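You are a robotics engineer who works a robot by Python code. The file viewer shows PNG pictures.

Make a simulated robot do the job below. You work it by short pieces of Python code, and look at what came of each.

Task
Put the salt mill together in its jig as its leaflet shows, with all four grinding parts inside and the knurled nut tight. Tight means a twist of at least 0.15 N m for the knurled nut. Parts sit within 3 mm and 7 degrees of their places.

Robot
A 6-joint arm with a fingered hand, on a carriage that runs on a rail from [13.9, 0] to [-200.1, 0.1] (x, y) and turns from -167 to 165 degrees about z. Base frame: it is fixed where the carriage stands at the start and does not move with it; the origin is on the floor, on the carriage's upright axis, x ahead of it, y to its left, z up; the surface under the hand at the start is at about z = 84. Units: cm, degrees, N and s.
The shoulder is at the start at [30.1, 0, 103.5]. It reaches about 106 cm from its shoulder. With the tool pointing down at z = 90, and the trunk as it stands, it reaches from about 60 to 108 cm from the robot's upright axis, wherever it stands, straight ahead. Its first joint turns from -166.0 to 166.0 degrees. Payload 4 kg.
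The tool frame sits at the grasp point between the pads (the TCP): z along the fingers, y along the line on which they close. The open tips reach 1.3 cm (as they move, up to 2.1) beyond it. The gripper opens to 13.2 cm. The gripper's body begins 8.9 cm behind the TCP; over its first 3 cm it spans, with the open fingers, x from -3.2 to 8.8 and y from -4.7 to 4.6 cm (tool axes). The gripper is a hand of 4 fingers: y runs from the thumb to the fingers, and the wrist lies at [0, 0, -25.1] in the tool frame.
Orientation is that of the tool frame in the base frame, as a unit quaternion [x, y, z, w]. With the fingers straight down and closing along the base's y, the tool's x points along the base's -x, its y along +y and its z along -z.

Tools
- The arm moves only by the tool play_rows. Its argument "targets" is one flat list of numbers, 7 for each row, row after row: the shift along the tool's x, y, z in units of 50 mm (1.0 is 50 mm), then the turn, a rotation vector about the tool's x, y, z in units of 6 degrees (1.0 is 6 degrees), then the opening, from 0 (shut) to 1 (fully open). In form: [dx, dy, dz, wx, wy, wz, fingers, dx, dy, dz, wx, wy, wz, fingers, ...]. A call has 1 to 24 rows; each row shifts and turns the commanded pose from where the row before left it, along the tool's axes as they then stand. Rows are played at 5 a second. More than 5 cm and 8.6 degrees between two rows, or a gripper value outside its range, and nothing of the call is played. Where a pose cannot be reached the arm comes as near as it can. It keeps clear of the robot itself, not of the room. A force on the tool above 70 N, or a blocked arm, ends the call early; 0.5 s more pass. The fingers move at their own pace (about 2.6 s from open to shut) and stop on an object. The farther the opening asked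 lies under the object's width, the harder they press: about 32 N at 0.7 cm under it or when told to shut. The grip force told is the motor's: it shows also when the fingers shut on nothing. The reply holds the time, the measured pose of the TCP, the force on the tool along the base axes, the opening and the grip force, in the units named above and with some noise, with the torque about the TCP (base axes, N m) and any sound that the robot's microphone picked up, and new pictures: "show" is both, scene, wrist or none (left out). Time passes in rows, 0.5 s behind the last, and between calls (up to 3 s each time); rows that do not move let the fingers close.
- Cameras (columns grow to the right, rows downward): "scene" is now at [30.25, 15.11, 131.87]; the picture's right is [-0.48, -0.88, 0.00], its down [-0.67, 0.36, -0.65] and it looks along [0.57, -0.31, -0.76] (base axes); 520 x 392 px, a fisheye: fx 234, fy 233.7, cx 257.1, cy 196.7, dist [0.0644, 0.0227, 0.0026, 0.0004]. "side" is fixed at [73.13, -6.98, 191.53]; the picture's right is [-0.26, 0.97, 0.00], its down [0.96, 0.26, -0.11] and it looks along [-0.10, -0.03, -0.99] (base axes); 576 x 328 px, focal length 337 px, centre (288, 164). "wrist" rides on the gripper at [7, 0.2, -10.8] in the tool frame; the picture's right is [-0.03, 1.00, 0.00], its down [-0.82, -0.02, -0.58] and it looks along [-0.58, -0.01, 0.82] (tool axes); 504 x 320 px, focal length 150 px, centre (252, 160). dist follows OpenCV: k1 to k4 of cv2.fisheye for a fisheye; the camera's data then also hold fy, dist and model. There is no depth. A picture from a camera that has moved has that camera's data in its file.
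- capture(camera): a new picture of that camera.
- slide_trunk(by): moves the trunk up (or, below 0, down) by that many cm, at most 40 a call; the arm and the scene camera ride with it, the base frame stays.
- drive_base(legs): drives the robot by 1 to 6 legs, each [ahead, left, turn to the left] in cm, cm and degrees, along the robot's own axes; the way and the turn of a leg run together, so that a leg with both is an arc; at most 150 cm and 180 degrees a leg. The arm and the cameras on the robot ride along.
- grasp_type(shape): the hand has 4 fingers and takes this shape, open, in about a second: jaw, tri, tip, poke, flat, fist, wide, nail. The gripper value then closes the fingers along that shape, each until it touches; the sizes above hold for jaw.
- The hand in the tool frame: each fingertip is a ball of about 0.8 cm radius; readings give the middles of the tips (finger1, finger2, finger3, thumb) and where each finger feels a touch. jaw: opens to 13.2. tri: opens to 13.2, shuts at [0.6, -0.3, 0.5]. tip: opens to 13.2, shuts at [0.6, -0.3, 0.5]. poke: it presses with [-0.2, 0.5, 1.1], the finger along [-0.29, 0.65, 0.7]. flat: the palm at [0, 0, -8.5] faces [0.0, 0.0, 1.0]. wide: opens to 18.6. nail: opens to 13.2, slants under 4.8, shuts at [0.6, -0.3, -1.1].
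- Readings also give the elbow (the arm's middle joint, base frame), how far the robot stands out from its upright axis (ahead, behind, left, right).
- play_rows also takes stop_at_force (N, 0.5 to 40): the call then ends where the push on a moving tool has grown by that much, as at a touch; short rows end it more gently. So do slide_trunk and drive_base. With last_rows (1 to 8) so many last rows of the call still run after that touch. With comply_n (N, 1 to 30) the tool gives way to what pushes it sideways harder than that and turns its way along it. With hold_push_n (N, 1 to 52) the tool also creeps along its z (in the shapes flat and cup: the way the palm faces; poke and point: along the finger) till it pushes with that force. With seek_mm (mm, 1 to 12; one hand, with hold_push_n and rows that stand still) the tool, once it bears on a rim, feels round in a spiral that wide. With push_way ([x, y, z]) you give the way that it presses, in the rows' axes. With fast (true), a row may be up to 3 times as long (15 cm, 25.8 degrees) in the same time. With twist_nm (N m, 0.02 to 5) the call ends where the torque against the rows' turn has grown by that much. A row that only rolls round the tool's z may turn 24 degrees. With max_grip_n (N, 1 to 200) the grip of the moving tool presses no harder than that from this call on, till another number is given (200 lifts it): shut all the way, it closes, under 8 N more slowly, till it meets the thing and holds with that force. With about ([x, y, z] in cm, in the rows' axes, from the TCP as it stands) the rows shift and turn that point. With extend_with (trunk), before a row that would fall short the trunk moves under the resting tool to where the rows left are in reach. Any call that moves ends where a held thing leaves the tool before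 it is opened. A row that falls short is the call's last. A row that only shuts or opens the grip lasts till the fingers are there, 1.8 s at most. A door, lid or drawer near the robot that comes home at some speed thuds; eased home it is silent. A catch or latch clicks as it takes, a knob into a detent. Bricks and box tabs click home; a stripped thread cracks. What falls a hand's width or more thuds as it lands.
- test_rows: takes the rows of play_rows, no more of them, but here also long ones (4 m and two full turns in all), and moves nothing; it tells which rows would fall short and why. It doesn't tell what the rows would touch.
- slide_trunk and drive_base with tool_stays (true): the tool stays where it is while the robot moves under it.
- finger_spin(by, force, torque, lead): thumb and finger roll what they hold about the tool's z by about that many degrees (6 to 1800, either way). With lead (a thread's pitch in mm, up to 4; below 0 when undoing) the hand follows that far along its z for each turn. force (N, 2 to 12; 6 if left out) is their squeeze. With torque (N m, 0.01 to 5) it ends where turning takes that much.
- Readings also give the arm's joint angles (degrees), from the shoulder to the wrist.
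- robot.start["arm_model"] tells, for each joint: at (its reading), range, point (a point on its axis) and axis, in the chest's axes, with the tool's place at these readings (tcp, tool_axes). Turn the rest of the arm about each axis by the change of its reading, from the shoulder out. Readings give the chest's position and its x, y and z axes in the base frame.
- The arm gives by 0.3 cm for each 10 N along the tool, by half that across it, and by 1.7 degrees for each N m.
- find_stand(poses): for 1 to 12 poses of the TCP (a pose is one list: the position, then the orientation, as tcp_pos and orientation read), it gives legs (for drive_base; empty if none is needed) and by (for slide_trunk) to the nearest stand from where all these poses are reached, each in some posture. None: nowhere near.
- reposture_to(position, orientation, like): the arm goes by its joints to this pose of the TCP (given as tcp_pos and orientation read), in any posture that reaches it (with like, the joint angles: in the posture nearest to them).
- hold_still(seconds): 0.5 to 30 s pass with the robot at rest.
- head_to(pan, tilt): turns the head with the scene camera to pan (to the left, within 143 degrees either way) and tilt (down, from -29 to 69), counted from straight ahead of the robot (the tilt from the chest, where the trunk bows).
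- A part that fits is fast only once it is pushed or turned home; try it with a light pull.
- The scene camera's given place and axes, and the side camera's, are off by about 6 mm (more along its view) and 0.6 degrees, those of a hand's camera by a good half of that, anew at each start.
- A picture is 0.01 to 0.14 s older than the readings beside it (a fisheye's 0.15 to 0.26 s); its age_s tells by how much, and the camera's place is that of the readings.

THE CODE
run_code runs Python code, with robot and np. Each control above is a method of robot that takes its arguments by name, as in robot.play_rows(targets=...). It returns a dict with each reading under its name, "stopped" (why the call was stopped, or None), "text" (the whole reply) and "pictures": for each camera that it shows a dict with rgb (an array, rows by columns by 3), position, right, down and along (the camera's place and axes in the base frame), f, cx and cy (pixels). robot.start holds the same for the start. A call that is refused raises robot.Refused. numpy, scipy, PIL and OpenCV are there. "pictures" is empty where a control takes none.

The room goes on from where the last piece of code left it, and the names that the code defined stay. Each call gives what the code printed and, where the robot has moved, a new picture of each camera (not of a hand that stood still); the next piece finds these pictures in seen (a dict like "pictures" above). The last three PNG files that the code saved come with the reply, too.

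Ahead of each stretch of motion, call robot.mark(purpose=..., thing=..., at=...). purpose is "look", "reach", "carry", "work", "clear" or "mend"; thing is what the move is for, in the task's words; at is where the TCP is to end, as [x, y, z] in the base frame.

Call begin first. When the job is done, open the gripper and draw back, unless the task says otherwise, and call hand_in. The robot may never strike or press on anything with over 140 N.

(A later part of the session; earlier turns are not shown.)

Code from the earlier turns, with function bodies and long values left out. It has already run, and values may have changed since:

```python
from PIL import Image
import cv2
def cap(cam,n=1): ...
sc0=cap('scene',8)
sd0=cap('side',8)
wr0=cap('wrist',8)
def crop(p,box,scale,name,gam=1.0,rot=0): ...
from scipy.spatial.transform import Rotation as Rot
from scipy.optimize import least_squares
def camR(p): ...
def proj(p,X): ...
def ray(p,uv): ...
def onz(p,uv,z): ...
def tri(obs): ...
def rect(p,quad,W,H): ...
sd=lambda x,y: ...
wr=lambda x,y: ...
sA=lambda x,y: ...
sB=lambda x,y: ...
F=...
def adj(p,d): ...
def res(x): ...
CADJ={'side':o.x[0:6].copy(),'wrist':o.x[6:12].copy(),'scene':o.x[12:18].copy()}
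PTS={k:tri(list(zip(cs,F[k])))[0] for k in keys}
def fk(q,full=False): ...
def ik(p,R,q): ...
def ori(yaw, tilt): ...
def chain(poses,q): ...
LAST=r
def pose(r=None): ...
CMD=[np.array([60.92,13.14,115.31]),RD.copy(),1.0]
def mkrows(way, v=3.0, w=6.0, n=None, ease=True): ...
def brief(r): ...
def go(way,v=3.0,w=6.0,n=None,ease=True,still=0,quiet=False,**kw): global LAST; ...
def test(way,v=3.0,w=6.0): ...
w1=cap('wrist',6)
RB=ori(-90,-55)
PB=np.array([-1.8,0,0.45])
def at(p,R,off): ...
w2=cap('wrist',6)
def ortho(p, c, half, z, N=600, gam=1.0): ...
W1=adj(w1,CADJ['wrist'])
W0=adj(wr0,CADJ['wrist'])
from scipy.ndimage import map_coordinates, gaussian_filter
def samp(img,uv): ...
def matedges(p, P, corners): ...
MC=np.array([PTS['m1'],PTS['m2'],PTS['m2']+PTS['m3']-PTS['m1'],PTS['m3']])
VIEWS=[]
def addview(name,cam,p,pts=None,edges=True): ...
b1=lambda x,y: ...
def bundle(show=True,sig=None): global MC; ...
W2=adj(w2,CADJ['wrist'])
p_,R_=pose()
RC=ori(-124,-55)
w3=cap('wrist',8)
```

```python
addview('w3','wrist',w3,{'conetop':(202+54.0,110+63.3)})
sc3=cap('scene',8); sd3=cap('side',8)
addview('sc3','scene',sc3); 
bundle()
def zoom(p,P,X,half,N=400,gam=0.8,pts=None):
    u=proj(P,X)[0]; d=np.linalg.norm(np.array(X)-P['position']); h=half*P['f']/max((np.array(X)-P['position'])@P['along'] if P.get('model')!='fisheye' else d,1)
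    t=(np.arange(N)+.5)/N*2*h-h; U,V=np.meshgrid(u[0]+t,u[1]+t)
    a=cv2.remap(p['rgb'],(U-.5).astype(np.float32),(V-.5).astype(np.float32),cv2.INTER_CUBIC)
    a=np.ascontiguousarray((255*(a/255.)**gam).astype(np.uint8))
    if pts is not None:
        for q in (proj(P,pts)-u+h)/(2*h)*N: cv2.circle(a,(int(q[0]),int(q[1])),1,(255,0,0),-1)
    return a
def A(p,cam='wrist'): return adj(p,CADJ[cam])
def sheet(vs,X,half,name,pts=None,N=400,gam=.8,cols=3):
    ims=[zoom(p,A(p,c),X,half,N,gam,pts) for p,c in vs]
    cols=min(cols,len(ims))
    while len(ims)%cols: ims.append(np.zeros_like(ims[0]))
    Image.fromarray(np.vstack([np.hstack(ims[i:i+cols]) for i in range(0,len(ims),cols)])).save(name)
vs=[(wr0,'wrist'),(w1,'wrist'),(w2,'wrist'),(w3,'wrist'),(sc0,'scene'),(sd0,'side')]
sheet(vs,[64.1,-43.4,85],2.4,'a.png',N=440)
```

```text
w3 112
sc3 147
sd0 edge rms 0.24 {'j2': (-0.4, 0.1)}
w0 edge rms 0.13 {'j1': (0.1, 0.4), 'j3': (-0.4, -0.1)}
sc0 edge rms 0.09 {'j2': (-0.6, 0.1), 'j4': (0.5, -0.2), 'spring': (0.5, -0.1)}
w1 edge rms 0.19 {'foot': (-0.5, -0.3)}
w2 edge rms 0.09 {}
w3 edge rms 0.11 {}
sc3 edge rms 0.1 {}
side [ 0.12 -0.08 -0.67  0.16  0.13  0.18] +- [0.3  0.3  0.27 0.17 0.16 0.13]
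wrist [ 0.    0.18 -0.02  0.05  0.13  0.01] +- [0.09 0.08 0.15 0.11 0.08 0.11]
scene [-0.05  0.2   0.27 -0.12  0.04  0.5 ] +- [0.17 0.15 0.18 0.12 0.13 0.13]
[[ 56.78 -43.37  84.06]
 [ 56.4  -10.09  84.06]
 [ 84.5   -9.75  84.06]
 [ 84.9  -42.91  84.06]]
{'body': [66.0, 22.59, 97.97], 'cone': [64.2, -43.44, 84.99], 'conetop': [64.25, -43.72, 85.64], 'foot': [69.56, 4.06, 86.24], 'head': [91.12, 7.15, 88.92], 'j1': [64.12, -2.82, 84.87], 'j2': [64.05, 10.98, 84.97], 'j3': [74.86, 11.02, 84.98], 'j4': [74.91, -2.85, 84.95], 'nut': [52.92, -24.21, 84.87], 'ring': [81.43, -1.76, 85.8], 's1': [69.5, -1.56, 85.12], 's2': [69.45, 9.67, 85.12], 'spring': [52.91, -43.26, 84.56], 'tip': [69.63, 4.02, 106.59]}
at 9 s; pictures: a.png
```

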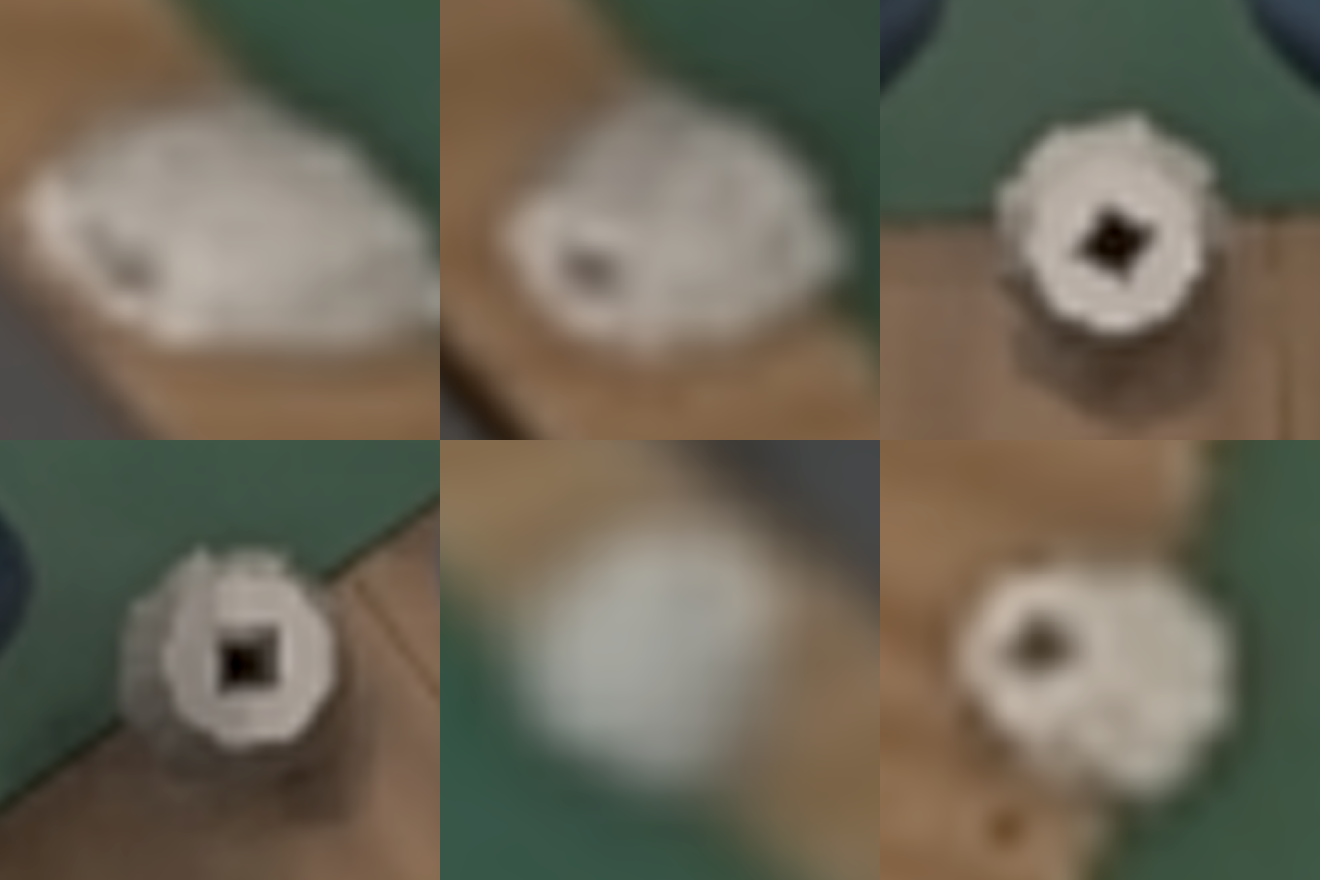

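```python
def unzoom(P,X,half,N,q):
    u=proj(P,X)[0]; d=np.linalg.norm(np.array(X)-P['position']); h=half*P['f']/max((np.array(X)-P['position'])@P['along'] if P.get('model')!='fisheye' else d,1)
    return u-h+(np.array(q,float)%N)/N*2*h
def circ(c,a,r,n=48):
    a=np.array(a,float); a/=np.linalg.norm(a); e1=np.cross(a,[0,1,0]); e1/=np.linalg.norm(e1); e2=np.cross(a,e1); t=np.linspace(0,2*np.pi,n,endpoint=False)
    return np.array(c)+r*(np.cos(t)[:,None]*e1+np.sin(t)[:,None]*e2)
ANG=np.linspace(0,2*np.pi,180,endpoint=False); DIRS=np.stack([np.cos(ANG),np.sin(ANG)],1)
def hulld(uv,q): return ((q@DIRS.T)-(uv@DIRS.T).max(0)).max(1)
sil=[[(20,205),(60,160),(130,120),(230,100),(350,145),(420,235),(400,340),(300,350),(180,348),(90,305),(35,250)],
[(500,235),(530,180),(580,115),(650,88),(750,115),(815,185),(845,255),(800,305),(730,335),(650,355),(570,335),(520,290)],
[(997,205),(1015,165),(1055,128),(1135,113),(1210,162),(1228,220),(1200,290),(1160,325),(1115,335),(1060,318),(1000,260)],
[(120,670),(135,605),(200,548),(280,552),(325,600),(338,660),(325,715),(250,765),(180,755),(130,710)],
[(520,660),(560,595),(620,535),(700,512),(770,550),(780,610),(750,720),(690,785),(620,775),(550,725)],
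[(955,650),(985,580),(1050,562),(1150,562),(1215,610),(1235,680),(1215,750),(1150,800),(1080,775),(990,720)]]
hole=[(115,258),(588,267),(1113,241),(247,659),None,(1042,646)]
X0=[64.1,-43.4,85]; Ps=[A(p,c) for p,c in vs]
SQ=[unzoom(P,X0,2.4,440,s) for P,s in zip(Ps,sil)]; HQ=[None if h is None else unzoom(P,X0,2.4,440,h) for P,h in zip(Ps,hole)]
def cm(x):
    a=np.array([x[3],x[4],1]); a/=np.linalg.norm(a); top=x[:3]
    return np.vstack([circ(top,a,x[5]),circ(top-a*x[7],a,x[6])]),a
def f(x):
    M,a=cm(x); r=[]; off=x[8:].reshape(-1,2)
    for i,P in enumerate(Ps):
        r.append(hulld(proj(P,M)+off[i],SQ[i])/.4)
        if HQ[i] is not None: r.append((proj(P,x[:3])[0]+off[i]-HQ[i])/.2)
    r.append(off.ravel()/.25)
    return np.concatenate(r)
o=least_squares(f,np.r_[64.2,-43.7,85.7,0,-.2,.8,1.2,1.8,np.zeros(12)]); x=o.x
print(x.round(2),np.sqrt(np.diag(np.linalg.inv(o.jac.T@o.jac)))[:8].round(2),np.sqrt((o.fun**2).mean()))
M,a=cm(x); print('tilt',np.degrees(np.arctan(x[3:5])),'base',x[:3]-a*x[7],'zmin',M[:,2].min())
sheet(vs,X0,2.4,'a.png',pts=M,N=440)
CONE=x[:8].copy()
# table height from its corner
print(tri([(A(w1),b1(8,207)),(A(sd0,'side'),sd(112,28)),(A(sc0,'scene'),sB(1062,436))]))
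```

```text
[ 6.422e+01 -4.375e+01  8.589e+01 -4.000e-02 -2.800e-01  9.900e-01
  1.280e+00  1.850e+00  2.000e-01  1.200e-01 -9.000e-02 -1.000e-01
 -1.600e-01  1.100e-01  7.000e-02 -1.800e-01  2.300e-01 -2.000e-01
  2.000e-02 -1.500e-01] [0.02 0.02 0.05 0.01 0.01 0.02 0.01 0.05] 0.7007332266458054
tilt [ -2.12325202 -15.90723771] base [ 64.28927117 -43.24323299  84.10363945] zmin 83.7492864932388
(array([ 49.52215698, -47.73373269,  83.93330463]), [array([-0. ,  0.5]), array([ 0.1, -0.2]), array([-0.1,  0.2])])
at 9 s; pictures: a.png
```

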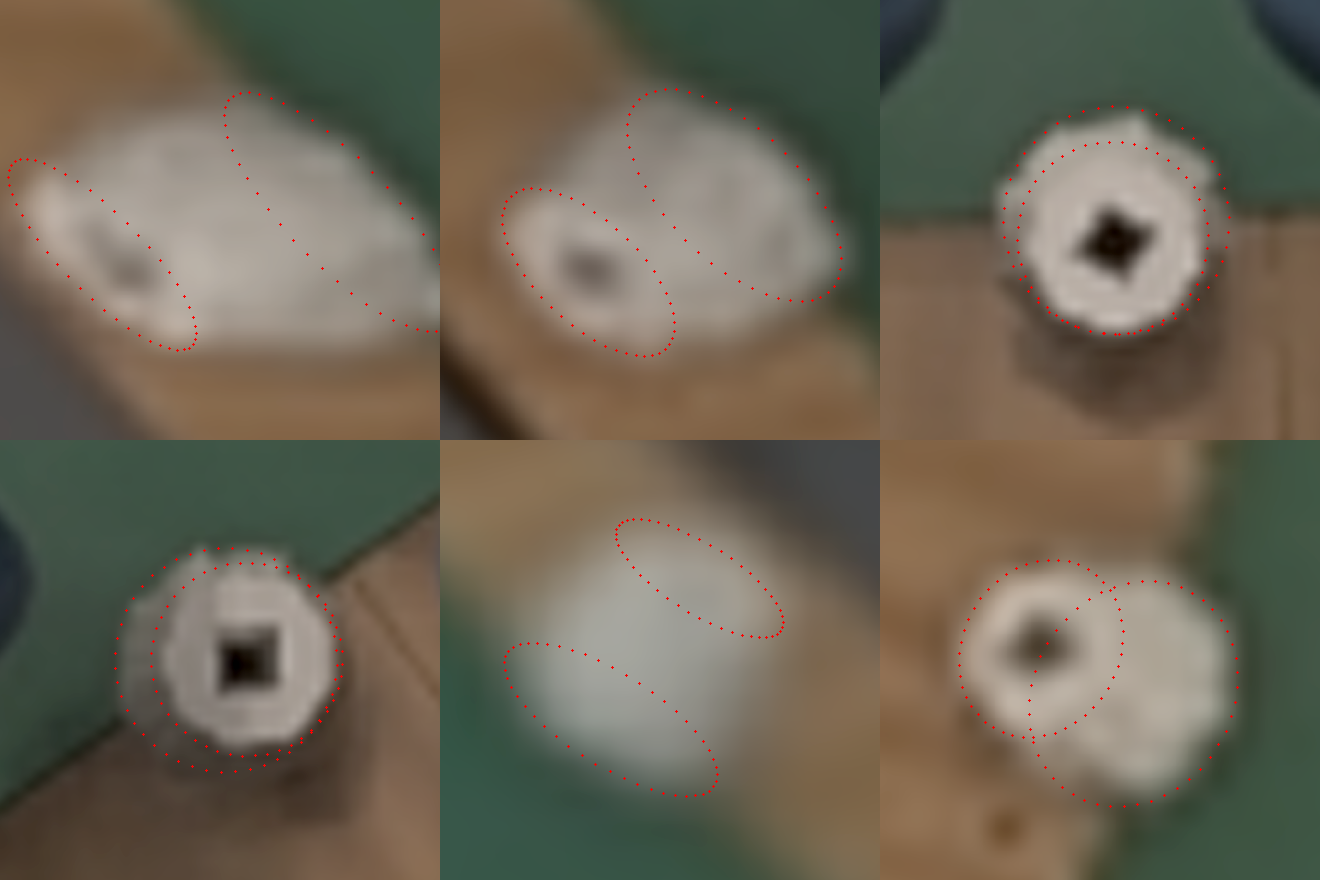

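```python
def frame(a,yaw):
    a=np.array(a,float); a/=np.linalg.norm(a); v=np.cross([0,0,1],a); s=np.linalg.norm(v)
    Rt=Rot.from_rotvec(v/max(s,1e-9)*np.arcsin(s)).as_matrix()
    return Rt@Rot.from_euler('z',yaw,degrees=True).as_matrix()
def fitsq(p,P,top,a,yaw0,side0=.62,rad=.62,ch=1,show=None):
    u=proj(P,top)[0]; R=int(np.ceil(rad*P['f']/((top-P['position'])@P['along'])))+1
    i0,j0=int(u[1])-R-2,int(u[0])-R-2; n=2*R+5; ss=6
    I=p['rgb'][i0:i0+n,j0:j0+n,ch].astype(float)
    t=(np.arange(n*ss)+.5)/ss; U,V=np.meshgrid(j0+t,i0+t)
    D=np.stack([(U-P['cx'])/P['f'],(V-P['cy'])/P['f'],np.ones_like(U)],-1)@camR(P)
    Fm=frame(a,0); X=(P['position']+D*(((top-P['position'])@Fm[:,2])/(D@Fm[:,2]))[...,None]-top)@Fm
    dn=lambda z:z.reshape(n,ss,n,ss).mean((1,3))
    m=np.hypot(dn(X[...,0]),dn(X[...,1]))<rad
    def mod(x):
        c,s=np.cos(np.radians(x[2])),np.sin(np.radians(x[2])); xx=(X[...,0]-x[0])*c+(X[...,1]-x[1])*s; yy=-(X[...,0]-x[0])*s+(X[...,1]-x[1])*c
        ins=np.clip((x[3]/2-np.maximum(abs(xx),abs(yy)))/.02+.5,0,1)
        z=x[4]*(1-ins)+ins*(x[5]+x[6]*xx+x[7]*yy+x[9]*(xx**2+yy**2))
        return dn(gaussian_filter(z,abs(x[8])*ss))
    o=least_squares(lambda x:np.r_[(mod(x)-I)[m],(x[8]-.3)*30,x[9]*.02],[0,0,yaw0,side0,np.percentile(I[m],80),I[m].min(),0,0,.3,0],x_scale=[.1,.1,10,.1,50,50,100,100,.3,300],diff_step=None)
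    x=o.x; c=top+Fm@np.r_[x[:2],0]
    return c,x[2],x[3],np.sqrt((o.fun**2).mean()),proj(P,c)[0]
ac=np.array([-.02,-.268,1]); ac/=np.linalg.norm(ac)
for p in (w2,w3): print(fitsq(p,A(p),CONE[:3],ac,-34))
print(np.degrees(np.arctan2(*(MC[3]-MC[0])[1::-1])), np.degrees(np.arctan2(*(PTS['s2']-PTS['s1'])[1::-1])))
RP=frame(ac,-34)@RB
pc=CONE[:3]-ac*0.68
print(pc,ik(at(pc,RP,PB),RP,LAST['joint angles']))
```

```text
(array([ 64.25112348, -43.81246129,  85.86962303]), np.float64(-31.43892207121148), np.float64(0.5930475227571519), np.float64(7.329203532281204), array([256.78571401, 185.6555082 ]))
(array([ 64.21154467, -43.74213136,  85.88767988]), np.float64(-31.692225390204328), np.float64(0.6681236833105968), np.float64(12.687041294660622), array([255.77685552, 173.43314171]))
0.930916013794445 90.2470147474996
[ 64.23634241 -43.57506332  85.22882197] (array([ 70.39989397,  60.50487329,   0.        ,  75.93975905,
        45.83339338,  98.37549361, -49.90794199]), np.float64(4.478911667105045e-14))
at 9 s; pictures: none, as the robot has not moved
```

```python
RP=frame(ac,-31.5)@RB
pc=np.array([64.24,-43.57,85.23])
robot.mark(purpose='reach',thing='grinding cone',at=at(pc,RP,PB).round(1).tolist())
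r=go([(at(pc+ac*1.9,RP,PB),RP,0.27),(at(pc,RP,PB),RP,0.26)],v=0.8,w=4,stop_at_force=4)
w4=cap('wrist',8)
crop(w4,(212,120,302,210),11,'a.png',0.9)
P=A(w4); p_,R_=pose()
c=fitsq(w4,P,CONE[:3],ac,-31.5); print(c)
print('cone pinch pt in tool',R_.T@(c[0]-ac*.68-p_))
```

```text
{'stopped': None, 'time': 11.6, 'tcp_pos': [64.62, -43.34, 87.1], 'contact_force': [-0.5, -0.1, -0.3], 'torque': [0.01, -0.03, 0.01], 'width': 3.54, 'grasp_force': 0.1, 'fingertips': [[1.83, 2.47, 0.44], [-1.73, 2.51, 0.48], [-1.81, -2.62, 0.51], [1.8, -2.51, 0.5]], 'joint angles': [69.9, 61.3, 0.0, 74.3, 44.9, 100.1, -50.6]}
   > joints allow a turn about the tool's z of: [220.0, -120.0]
   err [0.07 0.13 0.04] [ 0.27 -0.1  -0.26]
(array([ 64.34859945, -43.74618663,  85.88933416]), np.float64(-32.00671975972769), np.float64(0.6456235031369916), np.float64(13.327741084428027), array([253.01245336, 164.24594551]))
cone pinch pt in tool [-1.85888884  0.12106705  0.36961469]
at 12 s; pictures: scene, wrist, side, a.png
```

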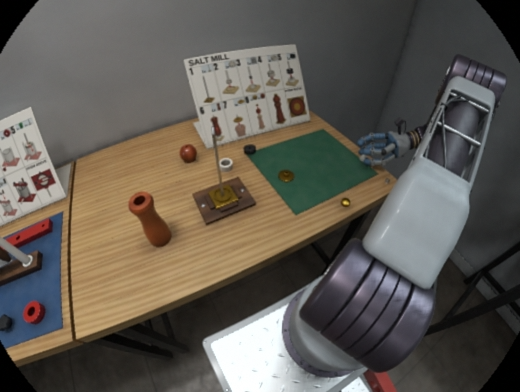

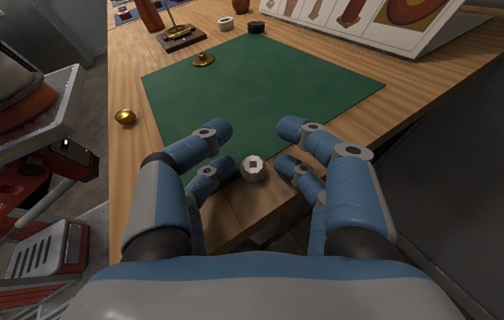

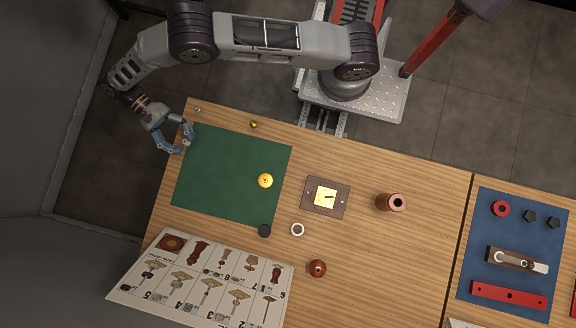

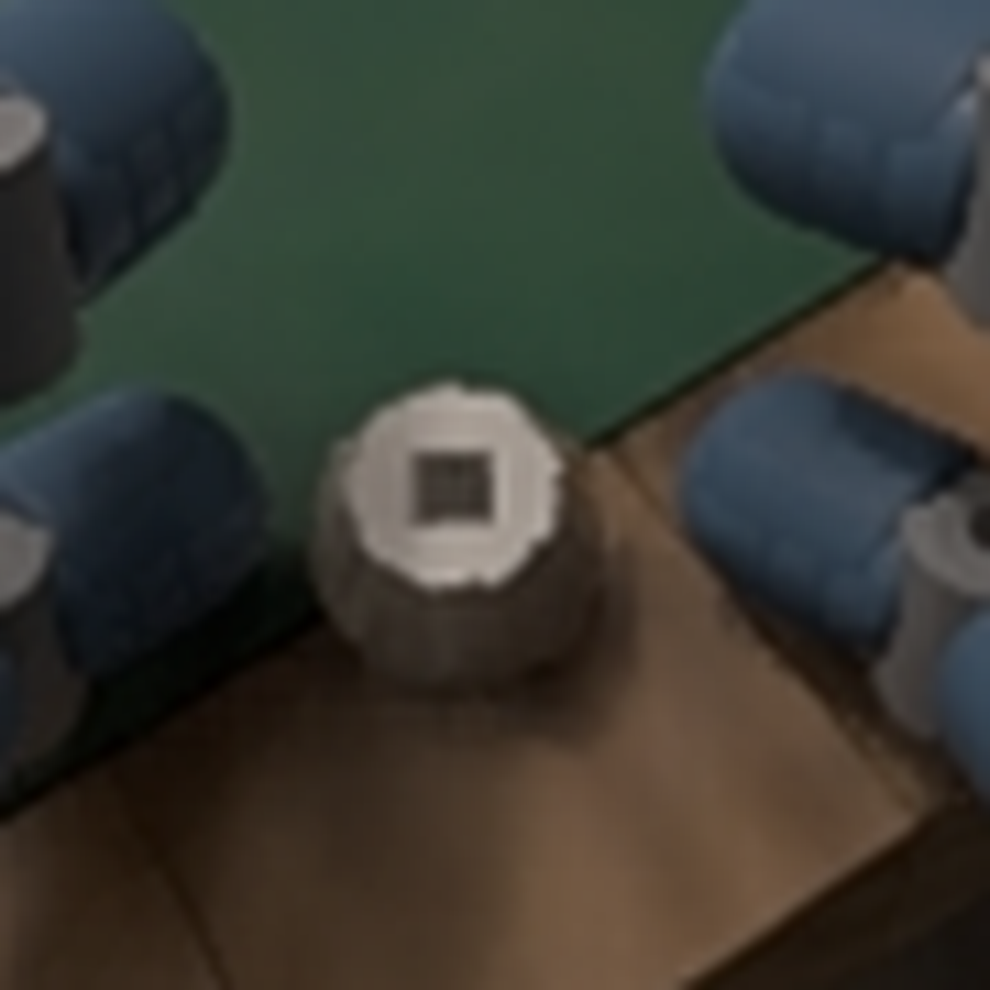

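```python
r=go([(CMD[0]+RP@np.array([0,-.12,0]),RP,0.23),(CMD[0]+RP@np.array([0,-.12,0]),RP,0.23)],n=1,quiet=True,max_grip_n=7) if False else None
p1=CMD[0]+RP@np.array([0,-.12,0])
rows=[[0,-.12/5,0,0,0,0,.235]]+[[0,0,0,0,0,0,g] for g in (.2,.16,.1,.1)]
r=robot.play_rows(targets=list(np.ravel(rows).astype(float)),max_grip_n=7); LAST=r; CMD[0]=p1; CMD[2]=.1
brief(r)
w5=cap('wrist',8)
crop(w5,(212,120,302,210),11,'a.png',0.8)
print(fitsq(w5,A(w5),CONE[:3],ac,-31.5))
```

```text
{'stopped': None, 'time': 18.1, 'tcp_pos': [64.58, -43.37, 87.12], 'contact_force': [0.9, -0.1, 1.1], 'torque': [-0.02, -0.02, 0.01], 'width': 2.33, 'grasp_force': 6.8, 'fingertips': [[1.83, 1.06, 0.17], [-1.81, 1.85, 0.46], [-1.81, -1.88, 0.36], [1.74, -1.33, 0.21]], 'joint angles': [69.9, 61.2, 0.0, 74.6, 44.8, 100.0, -50.7]}
   > mean force: [0.16, 0.23, 0.55]
   > touch: [-, [-2.09, 1.34, 0.42], [-2.05, -1.4, 0.52], -]
   > joints allow a turn about the tool's z of: [220.0, -120.0]
(array([ 64.31077735, -43.98531004,  85.82449265]), np.float64(-89.38233043707912), np.float64(0.8977325531524238), np.float64(8.934382154125949), array([256.41727989, 163.66625094]))
at 19 s; pictures: scene, wrist, side, a.png
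```

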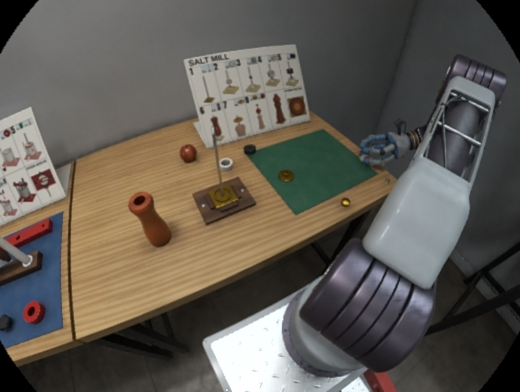

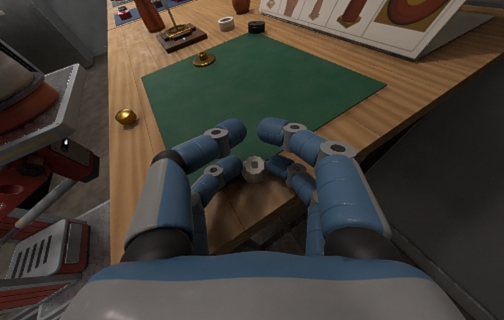

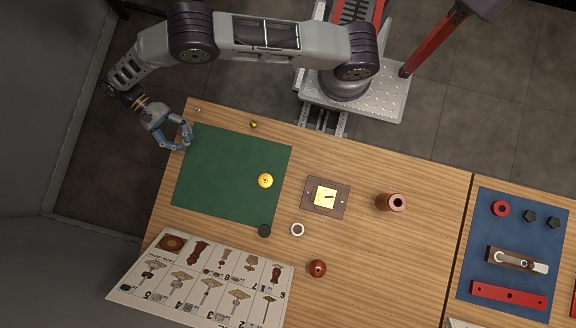

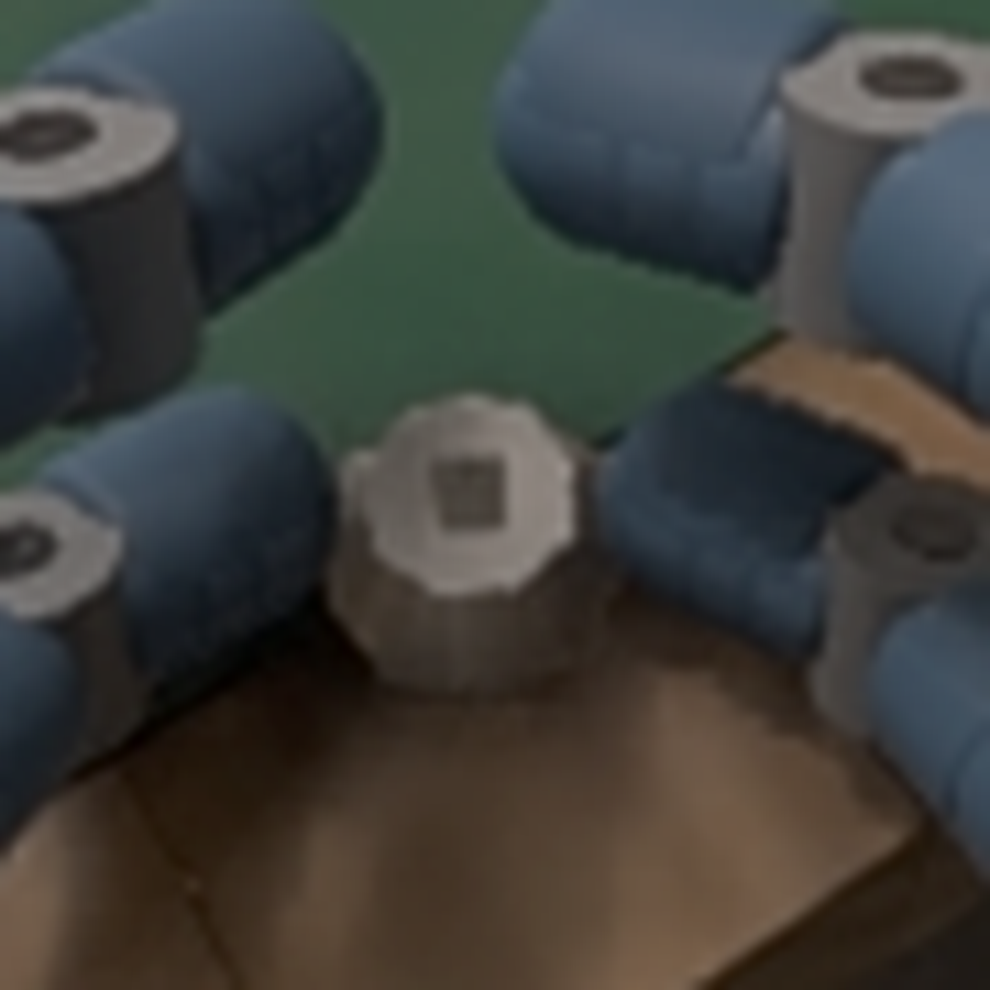

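```python
robot.mark(purpose='carry',thing='grinding cone',at=at([69.6,4.05,87.5],RB,PB).round(1).tolist())
Rm=RP@Rot.from_rotvec(Rot.from_matrix(RP.T@RB).as_rotvec()*.45).as_matrix()
way=[(CMD[0]+np.array([0,0,3.]),RP,.1),(at([66,-27,104],Rm,PB),Rm,.1),(at([69.6,0.3,110],RB,PB),RB,.1)]
r=go(way,v=3.0,still=2)
w6=cap('wrist',8); sc6=cap('scene',8); sd6=cap('side',8)
crop(w6,(212,120,302,210),11,'a.png',0.8)
crop(sc6,(190,90,270,170),12,'b.png',0.7)
```

```text
{'stopped': None, 'time': 24.0, 'tcp_pos': [69.59, 1.07, 111.83], 'contact_force': [-0.3, -1.2, 0.1], 'torque': [-0.01, 0.0, -0.01], 'width': 1.22, 'grasp_force': 0.0, 'fingertips': [[1.74, 1.44, 0.46], [-1.82, 1.42, 0.48], [-1.86, -1.32, 0.54], [1.81, -1.38, 0.58]], 'joint angles': [26.4, 9.7, 0.0, 115.6, 47.5, 87.9, -43.0]}
   > mean force: [-0.42, 0.23, -0.34]
   > joints allow a turn about the tool's z of: [210.0, -130.0]
   err [-0.01  0.11  0.1 ] [ 0.09 -0.07 -0.22]
at 24 s; pictures: scene, wrist, side, a.png, b.png
```

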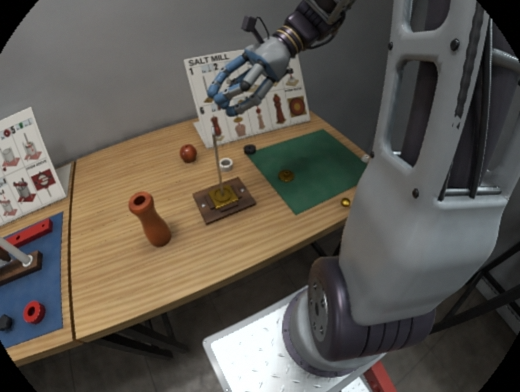

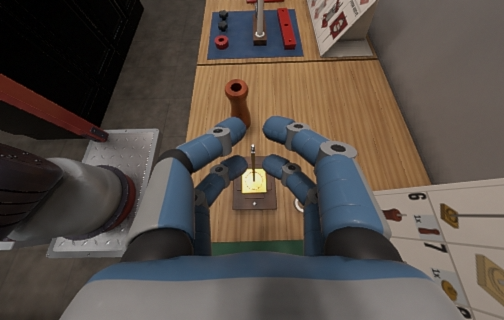

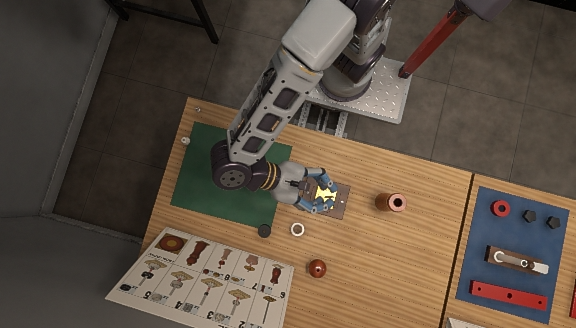

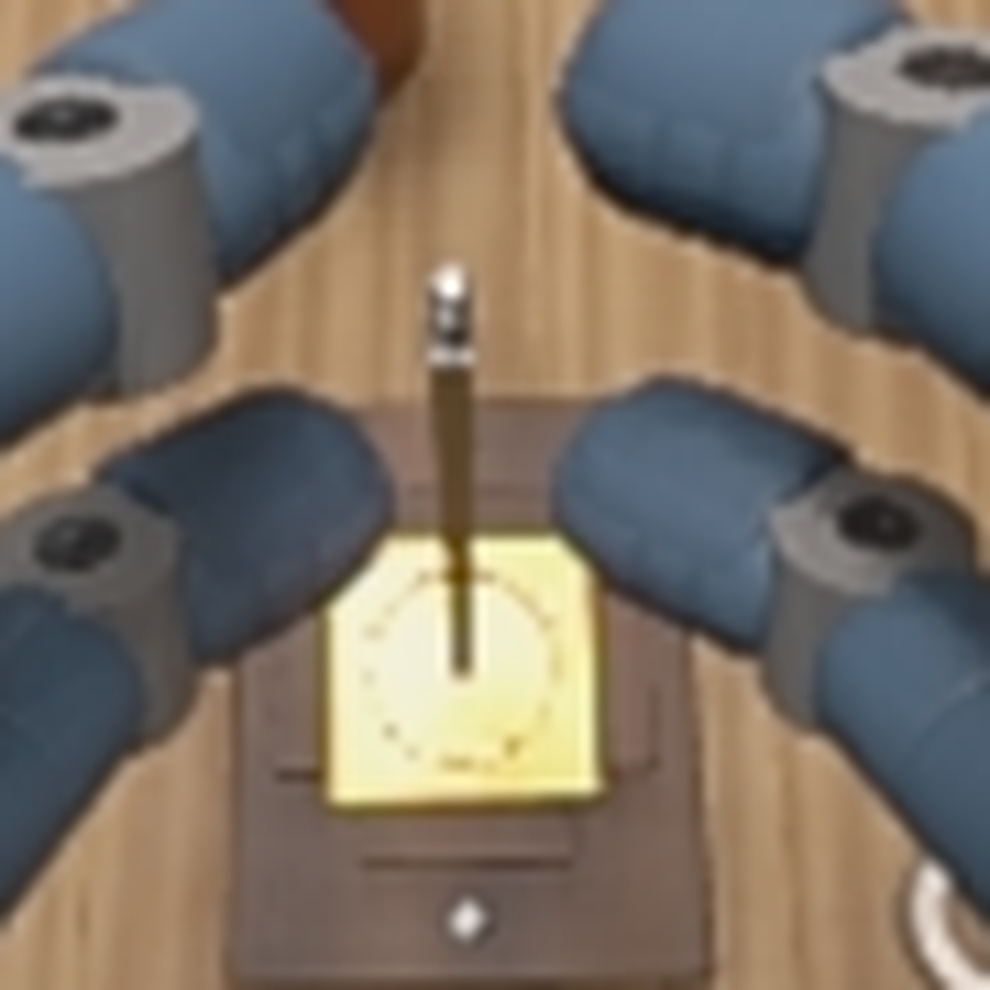

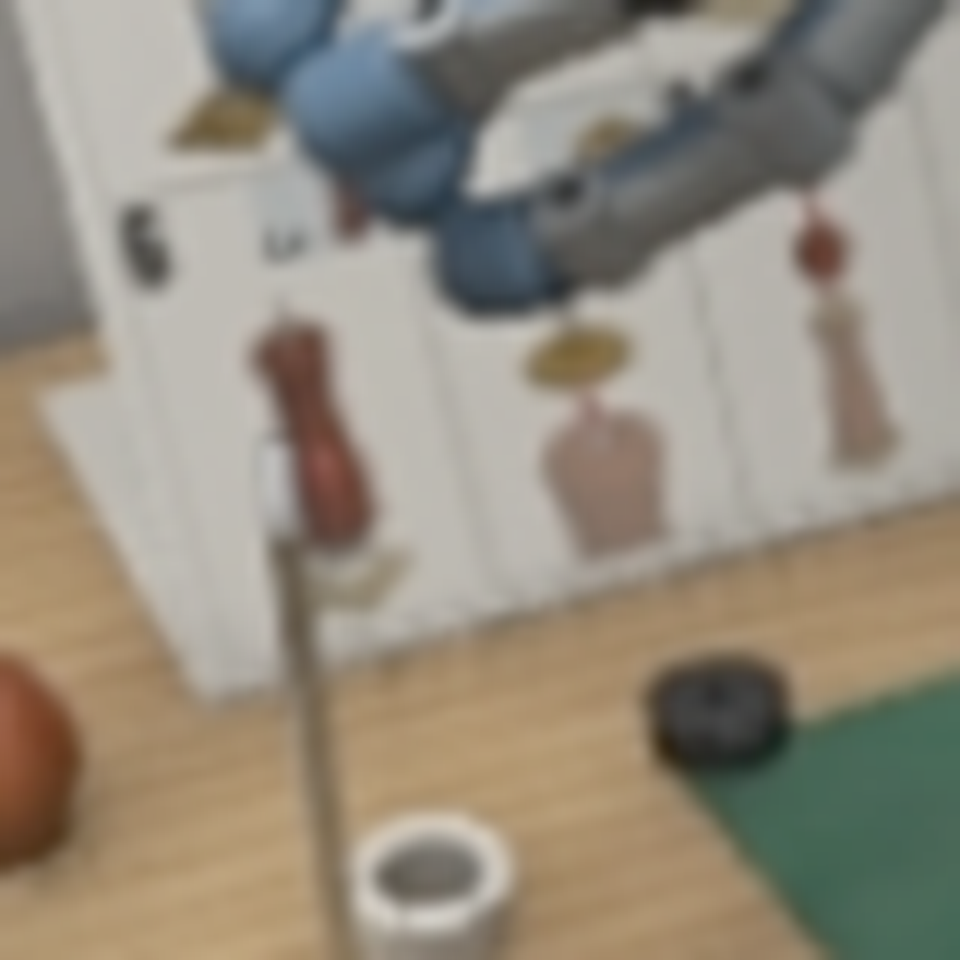

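```python
addview('w4','wrist',w4,{})
b6=lambda x,y:(212+x/11,120+y/11)
addview('w6','wrist',w6,{'s1':b6(466,919),'tip':b6(450,283),'foot':b6(462,668)})
sheet([(sd0,'side'),(sd6,'side'),(sc0,'scene'),(sc6,'scene')],[64.1,-43.4,85],3,'a.png',N=500,cols=2)
crop(w6,(215,60,295,215),7,'b.png',1.0)
sheet([(wr0,'wrist'),(w6,'wrist'),(sc6,'scene')],[69.6,4.05,105.6],2,'c.png',N=450,gam=1)
```

```text
w4 115
w6 31
at 24 s; pictures: a.png, b.png, c.png
```

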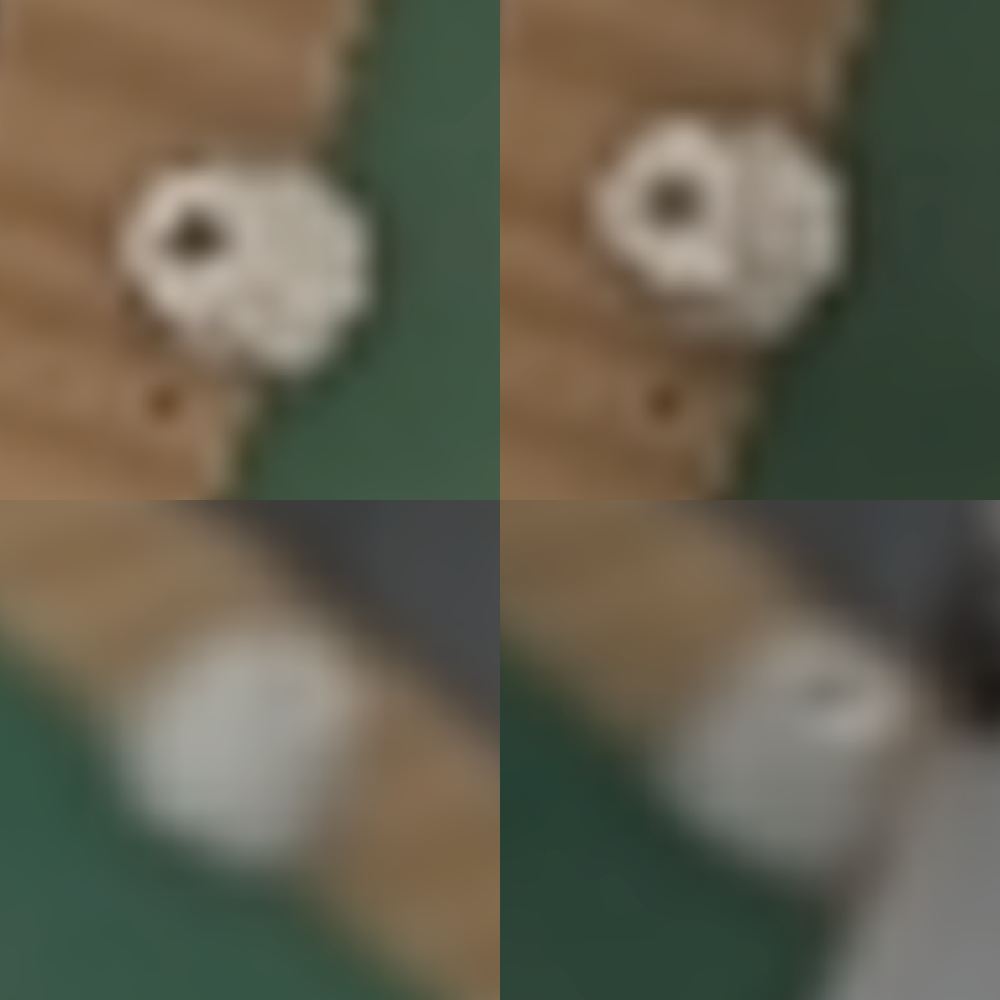

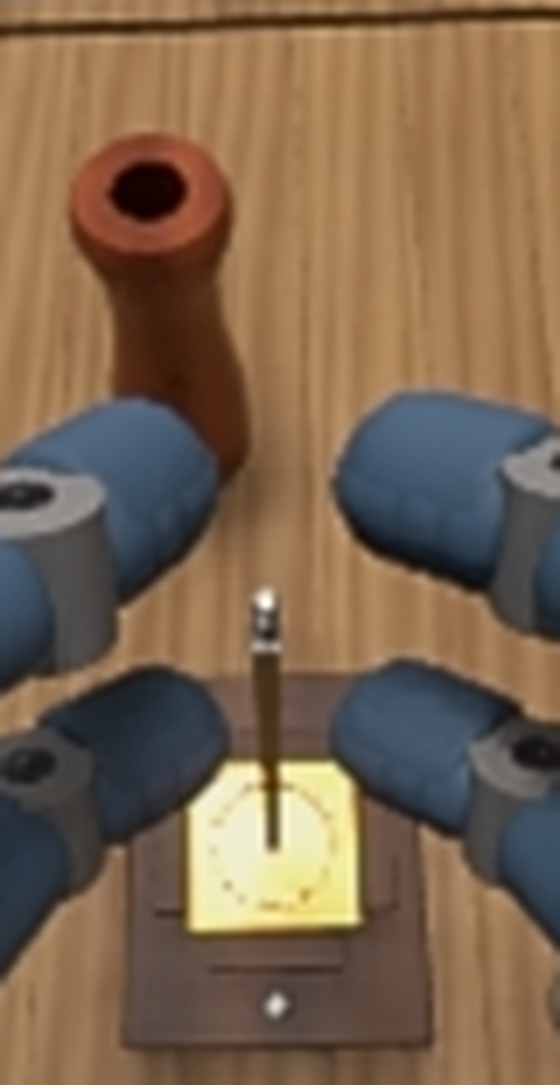

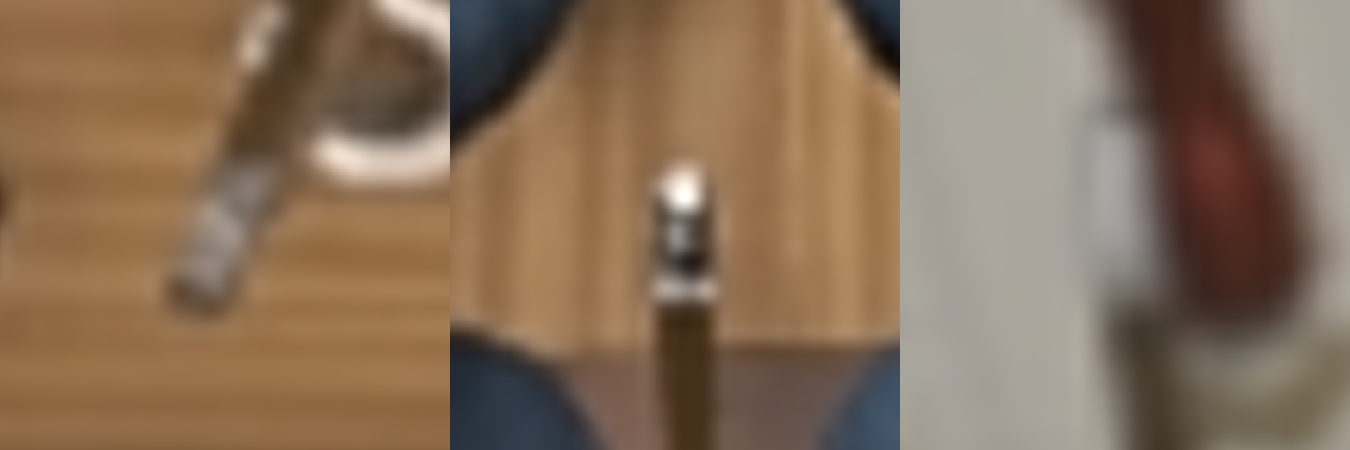

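```python
VIEWS[-1]['pts']['body']=(215+149/7,60+188/7)
bundle()
top2,e=tri([(A(sd6,'side'),unzoom(A(sd6,'side'),X0,3,500,(673,202))),(A(sc6,'scene'),unzoom(A(sc6,'scene'),X0,3,500,(825,690)))]); print(top2,e)
top1,e=tri([(A(sd0,'side'),unzoom(A(sd0,'side'),X0,3,500,(197,238))),(A(sc0,'scene'),unzoom(A(sc0,'scene'),X0,3,500,(283,692)))]); print(top1,e)
ac2=np.array([0,-.19,1]); ac2/=np.linalg.norm(ac2)
RP=frame(ac2,-28)@RB
pc=np.array([63.85,-43.8,84.85])
robot.mark(purpose='mend',thing='grinding cone',at=at(pc,RP,PB).round(1).tolist())
r=robot.grasp_type(shape='jaw'); LAST=r; CMD[2]=1.0
r=go([(at([66,-25,104],Rm,PB),Rm,.4),(at(pc+ac2*3,RP,PB),RP,0.26)],v=3.2,still=2)
w7=cap('wrist',8)
crop(w7,(212,120,302,210),11,'a.png',0.7)
```

```text
sd0 edge rms 0.24 {'j2': (-0.4, 0.1)}
w0 edge rms 0.13 {'j1': (0.1, 0.4), 'j3': (-0.4, -0.1)}
sc0 edge rms 0.1 {'j2': (-0.6, 0.1), 'j4': (0.5, -0.2), 'spring': (0.5, -0.1)}
w1 edge rms 0.19 {'foot': (-0.6, -0.2)}
w2 edge rms 0.12 {}
w3 edge rms 0.12 {}
sc3 edge rms 0.11 {}
w4 edge rms 0.12 {}
w6 edge rms 0.12 {}
side [ 0.13 -0.07 -0.36  0.16  0.17  0.09] +- [0.28 0.28 0.2  0.16 0.15 0.1 ]
wrist [-0.07  0.21  0.11 -0.03  0.15 -0.03] +- [0.08 0.06 0.13 0.08 0.08 0.08]
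scene [-0.02  0.13  0.44 -0.08 -0.01  0.49] +- [0.15 0.14 0.15 0.11 0.12 0.1 ]
[[ 56.78 -43.33  84.07]
 [ 56.42 -10.16  84.07]
 [ 84.43  -9.83  84.07]
 [ 84.8  -42.9   84.07]]
{'body': [66.1, 22.47, 97.87], 'cone': [64.16, -43.4, 85.02], 'conetop': [64.2, -43.68, 85.63], 'foot': [69.6, 3.92, 86.15], 'head': [91.09, 7.01, 88.87], 'j1': [64.14, -2.91, 84.85], 'j2': [64.08, 10.87, 84.94], 'j3': [74.87, 10.9, 84.93], 'j4': [74.9, -2.95, 84.93], 'nut': [52.93, -24.24, 84.86], 'ring': [81.41, -1.86, 85.76], 's1': [69.52, -1.65, 85.08], 's2': [69.47, 9.56, 85.09], 'spring': [52.9, -43.2, 84.62], 'tip': [69.61, 3.93, 106.57]}
[ 63.87955042 -44.15904006  85.79610566] [array([0.1, 0.1]), array([0.1, 0. ])]
[ 64.19791762 -43.81762366  85.6414623 ] [array([0. , 0.1]), array([0.1, 0. ])]
{'stopped': None, 'time': 29.3, 'tcp_pos': [64.19, -43.98, 89.59], 'contact_force': [-0.5, 0.2, -0.2], 'torque': [0.0, 0.03, 0.02], 'width': 3.42, 'grasp_force': 0.1, 'fingertips': [[1.78, 2.51, 0.44], [-1.78, 2.5, 0.54], [-1.82, -2.51, 0.51], [1.8, -2.43, 0.55]], 'joint angles': [69.2, 58.6, 0.0, 72.8, 41.3, 101.0, -51.2]}
   > mean force: [-0.28, -0.75, -0.12]
   > joints allow a turn about the tool's z of: [220.0, -120.0]
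   err [ 0.03  0.13 -0.02] [-0.    0.04  0.22]
at 29 s; pictures: scene, wrist, side, a.png
```

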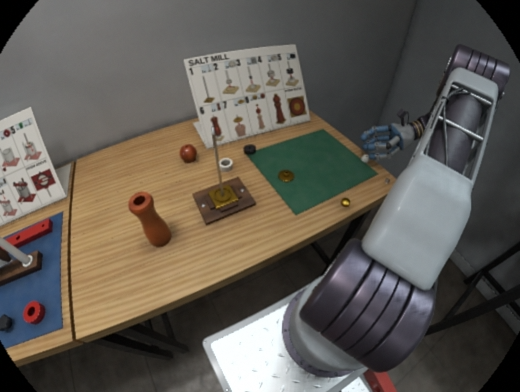

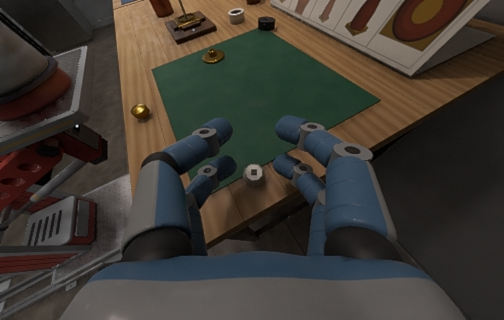

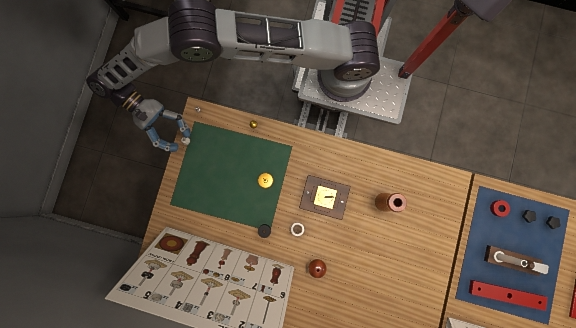

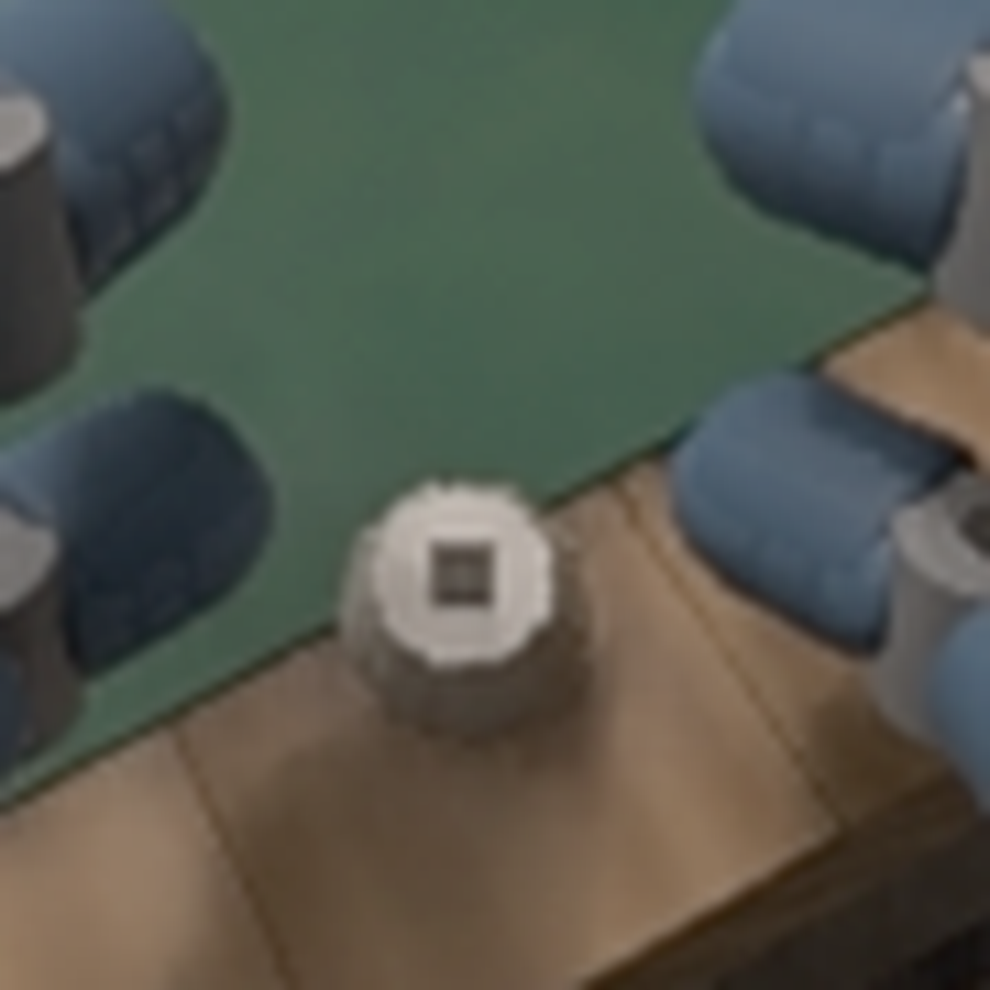

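```python
addview('w7','wrist',w7,{}); bundle(False)
P=A(w7); p_,R_=pose()
print('pinch proj',proj(P,p_+R_@np.array([-1.8,0,.5])),'seen',b6(472.5,505))
print(fitsq(w7,P,np.array([63.85,-44.1,85.8]),ac2,-28))
crop(w7,(238,158,272,192),30,'a.png',0.6)
# shape from w4 alone (closest view) for reference
crop(w4,(236,150,270,186),30,'b.png',0.55)
print(CADJ)
```

```text
w7 119
pinch proj [[252.75175632 163.45338259]] seen (254.95454545454544, 165.9090909090909)
(array([ 63.79165085, -44.18828184,  85.78322645]), np.float64(-30.31935932116373), np.float64(0.6500837938329355), np.float64(10.286010387034253), array([253.88644552, 172.4413811 ]))
{'side': array([ 0.15563754, -0.0631167 , -0.35610296,  0.16760832,  0.17432439,
        0.07464086]), 'wrist': array([-0.04763539,  0.18789835,  0.15553118,  0.00264898,  0.14540248,
       -0.03792204]), 'scene': array([-0.05957099,  0.16572923,  0.46272392, -0.09368987, -0.01515727,
        0.48283939])}
at 29 s; pictures: a.png, b.png
```

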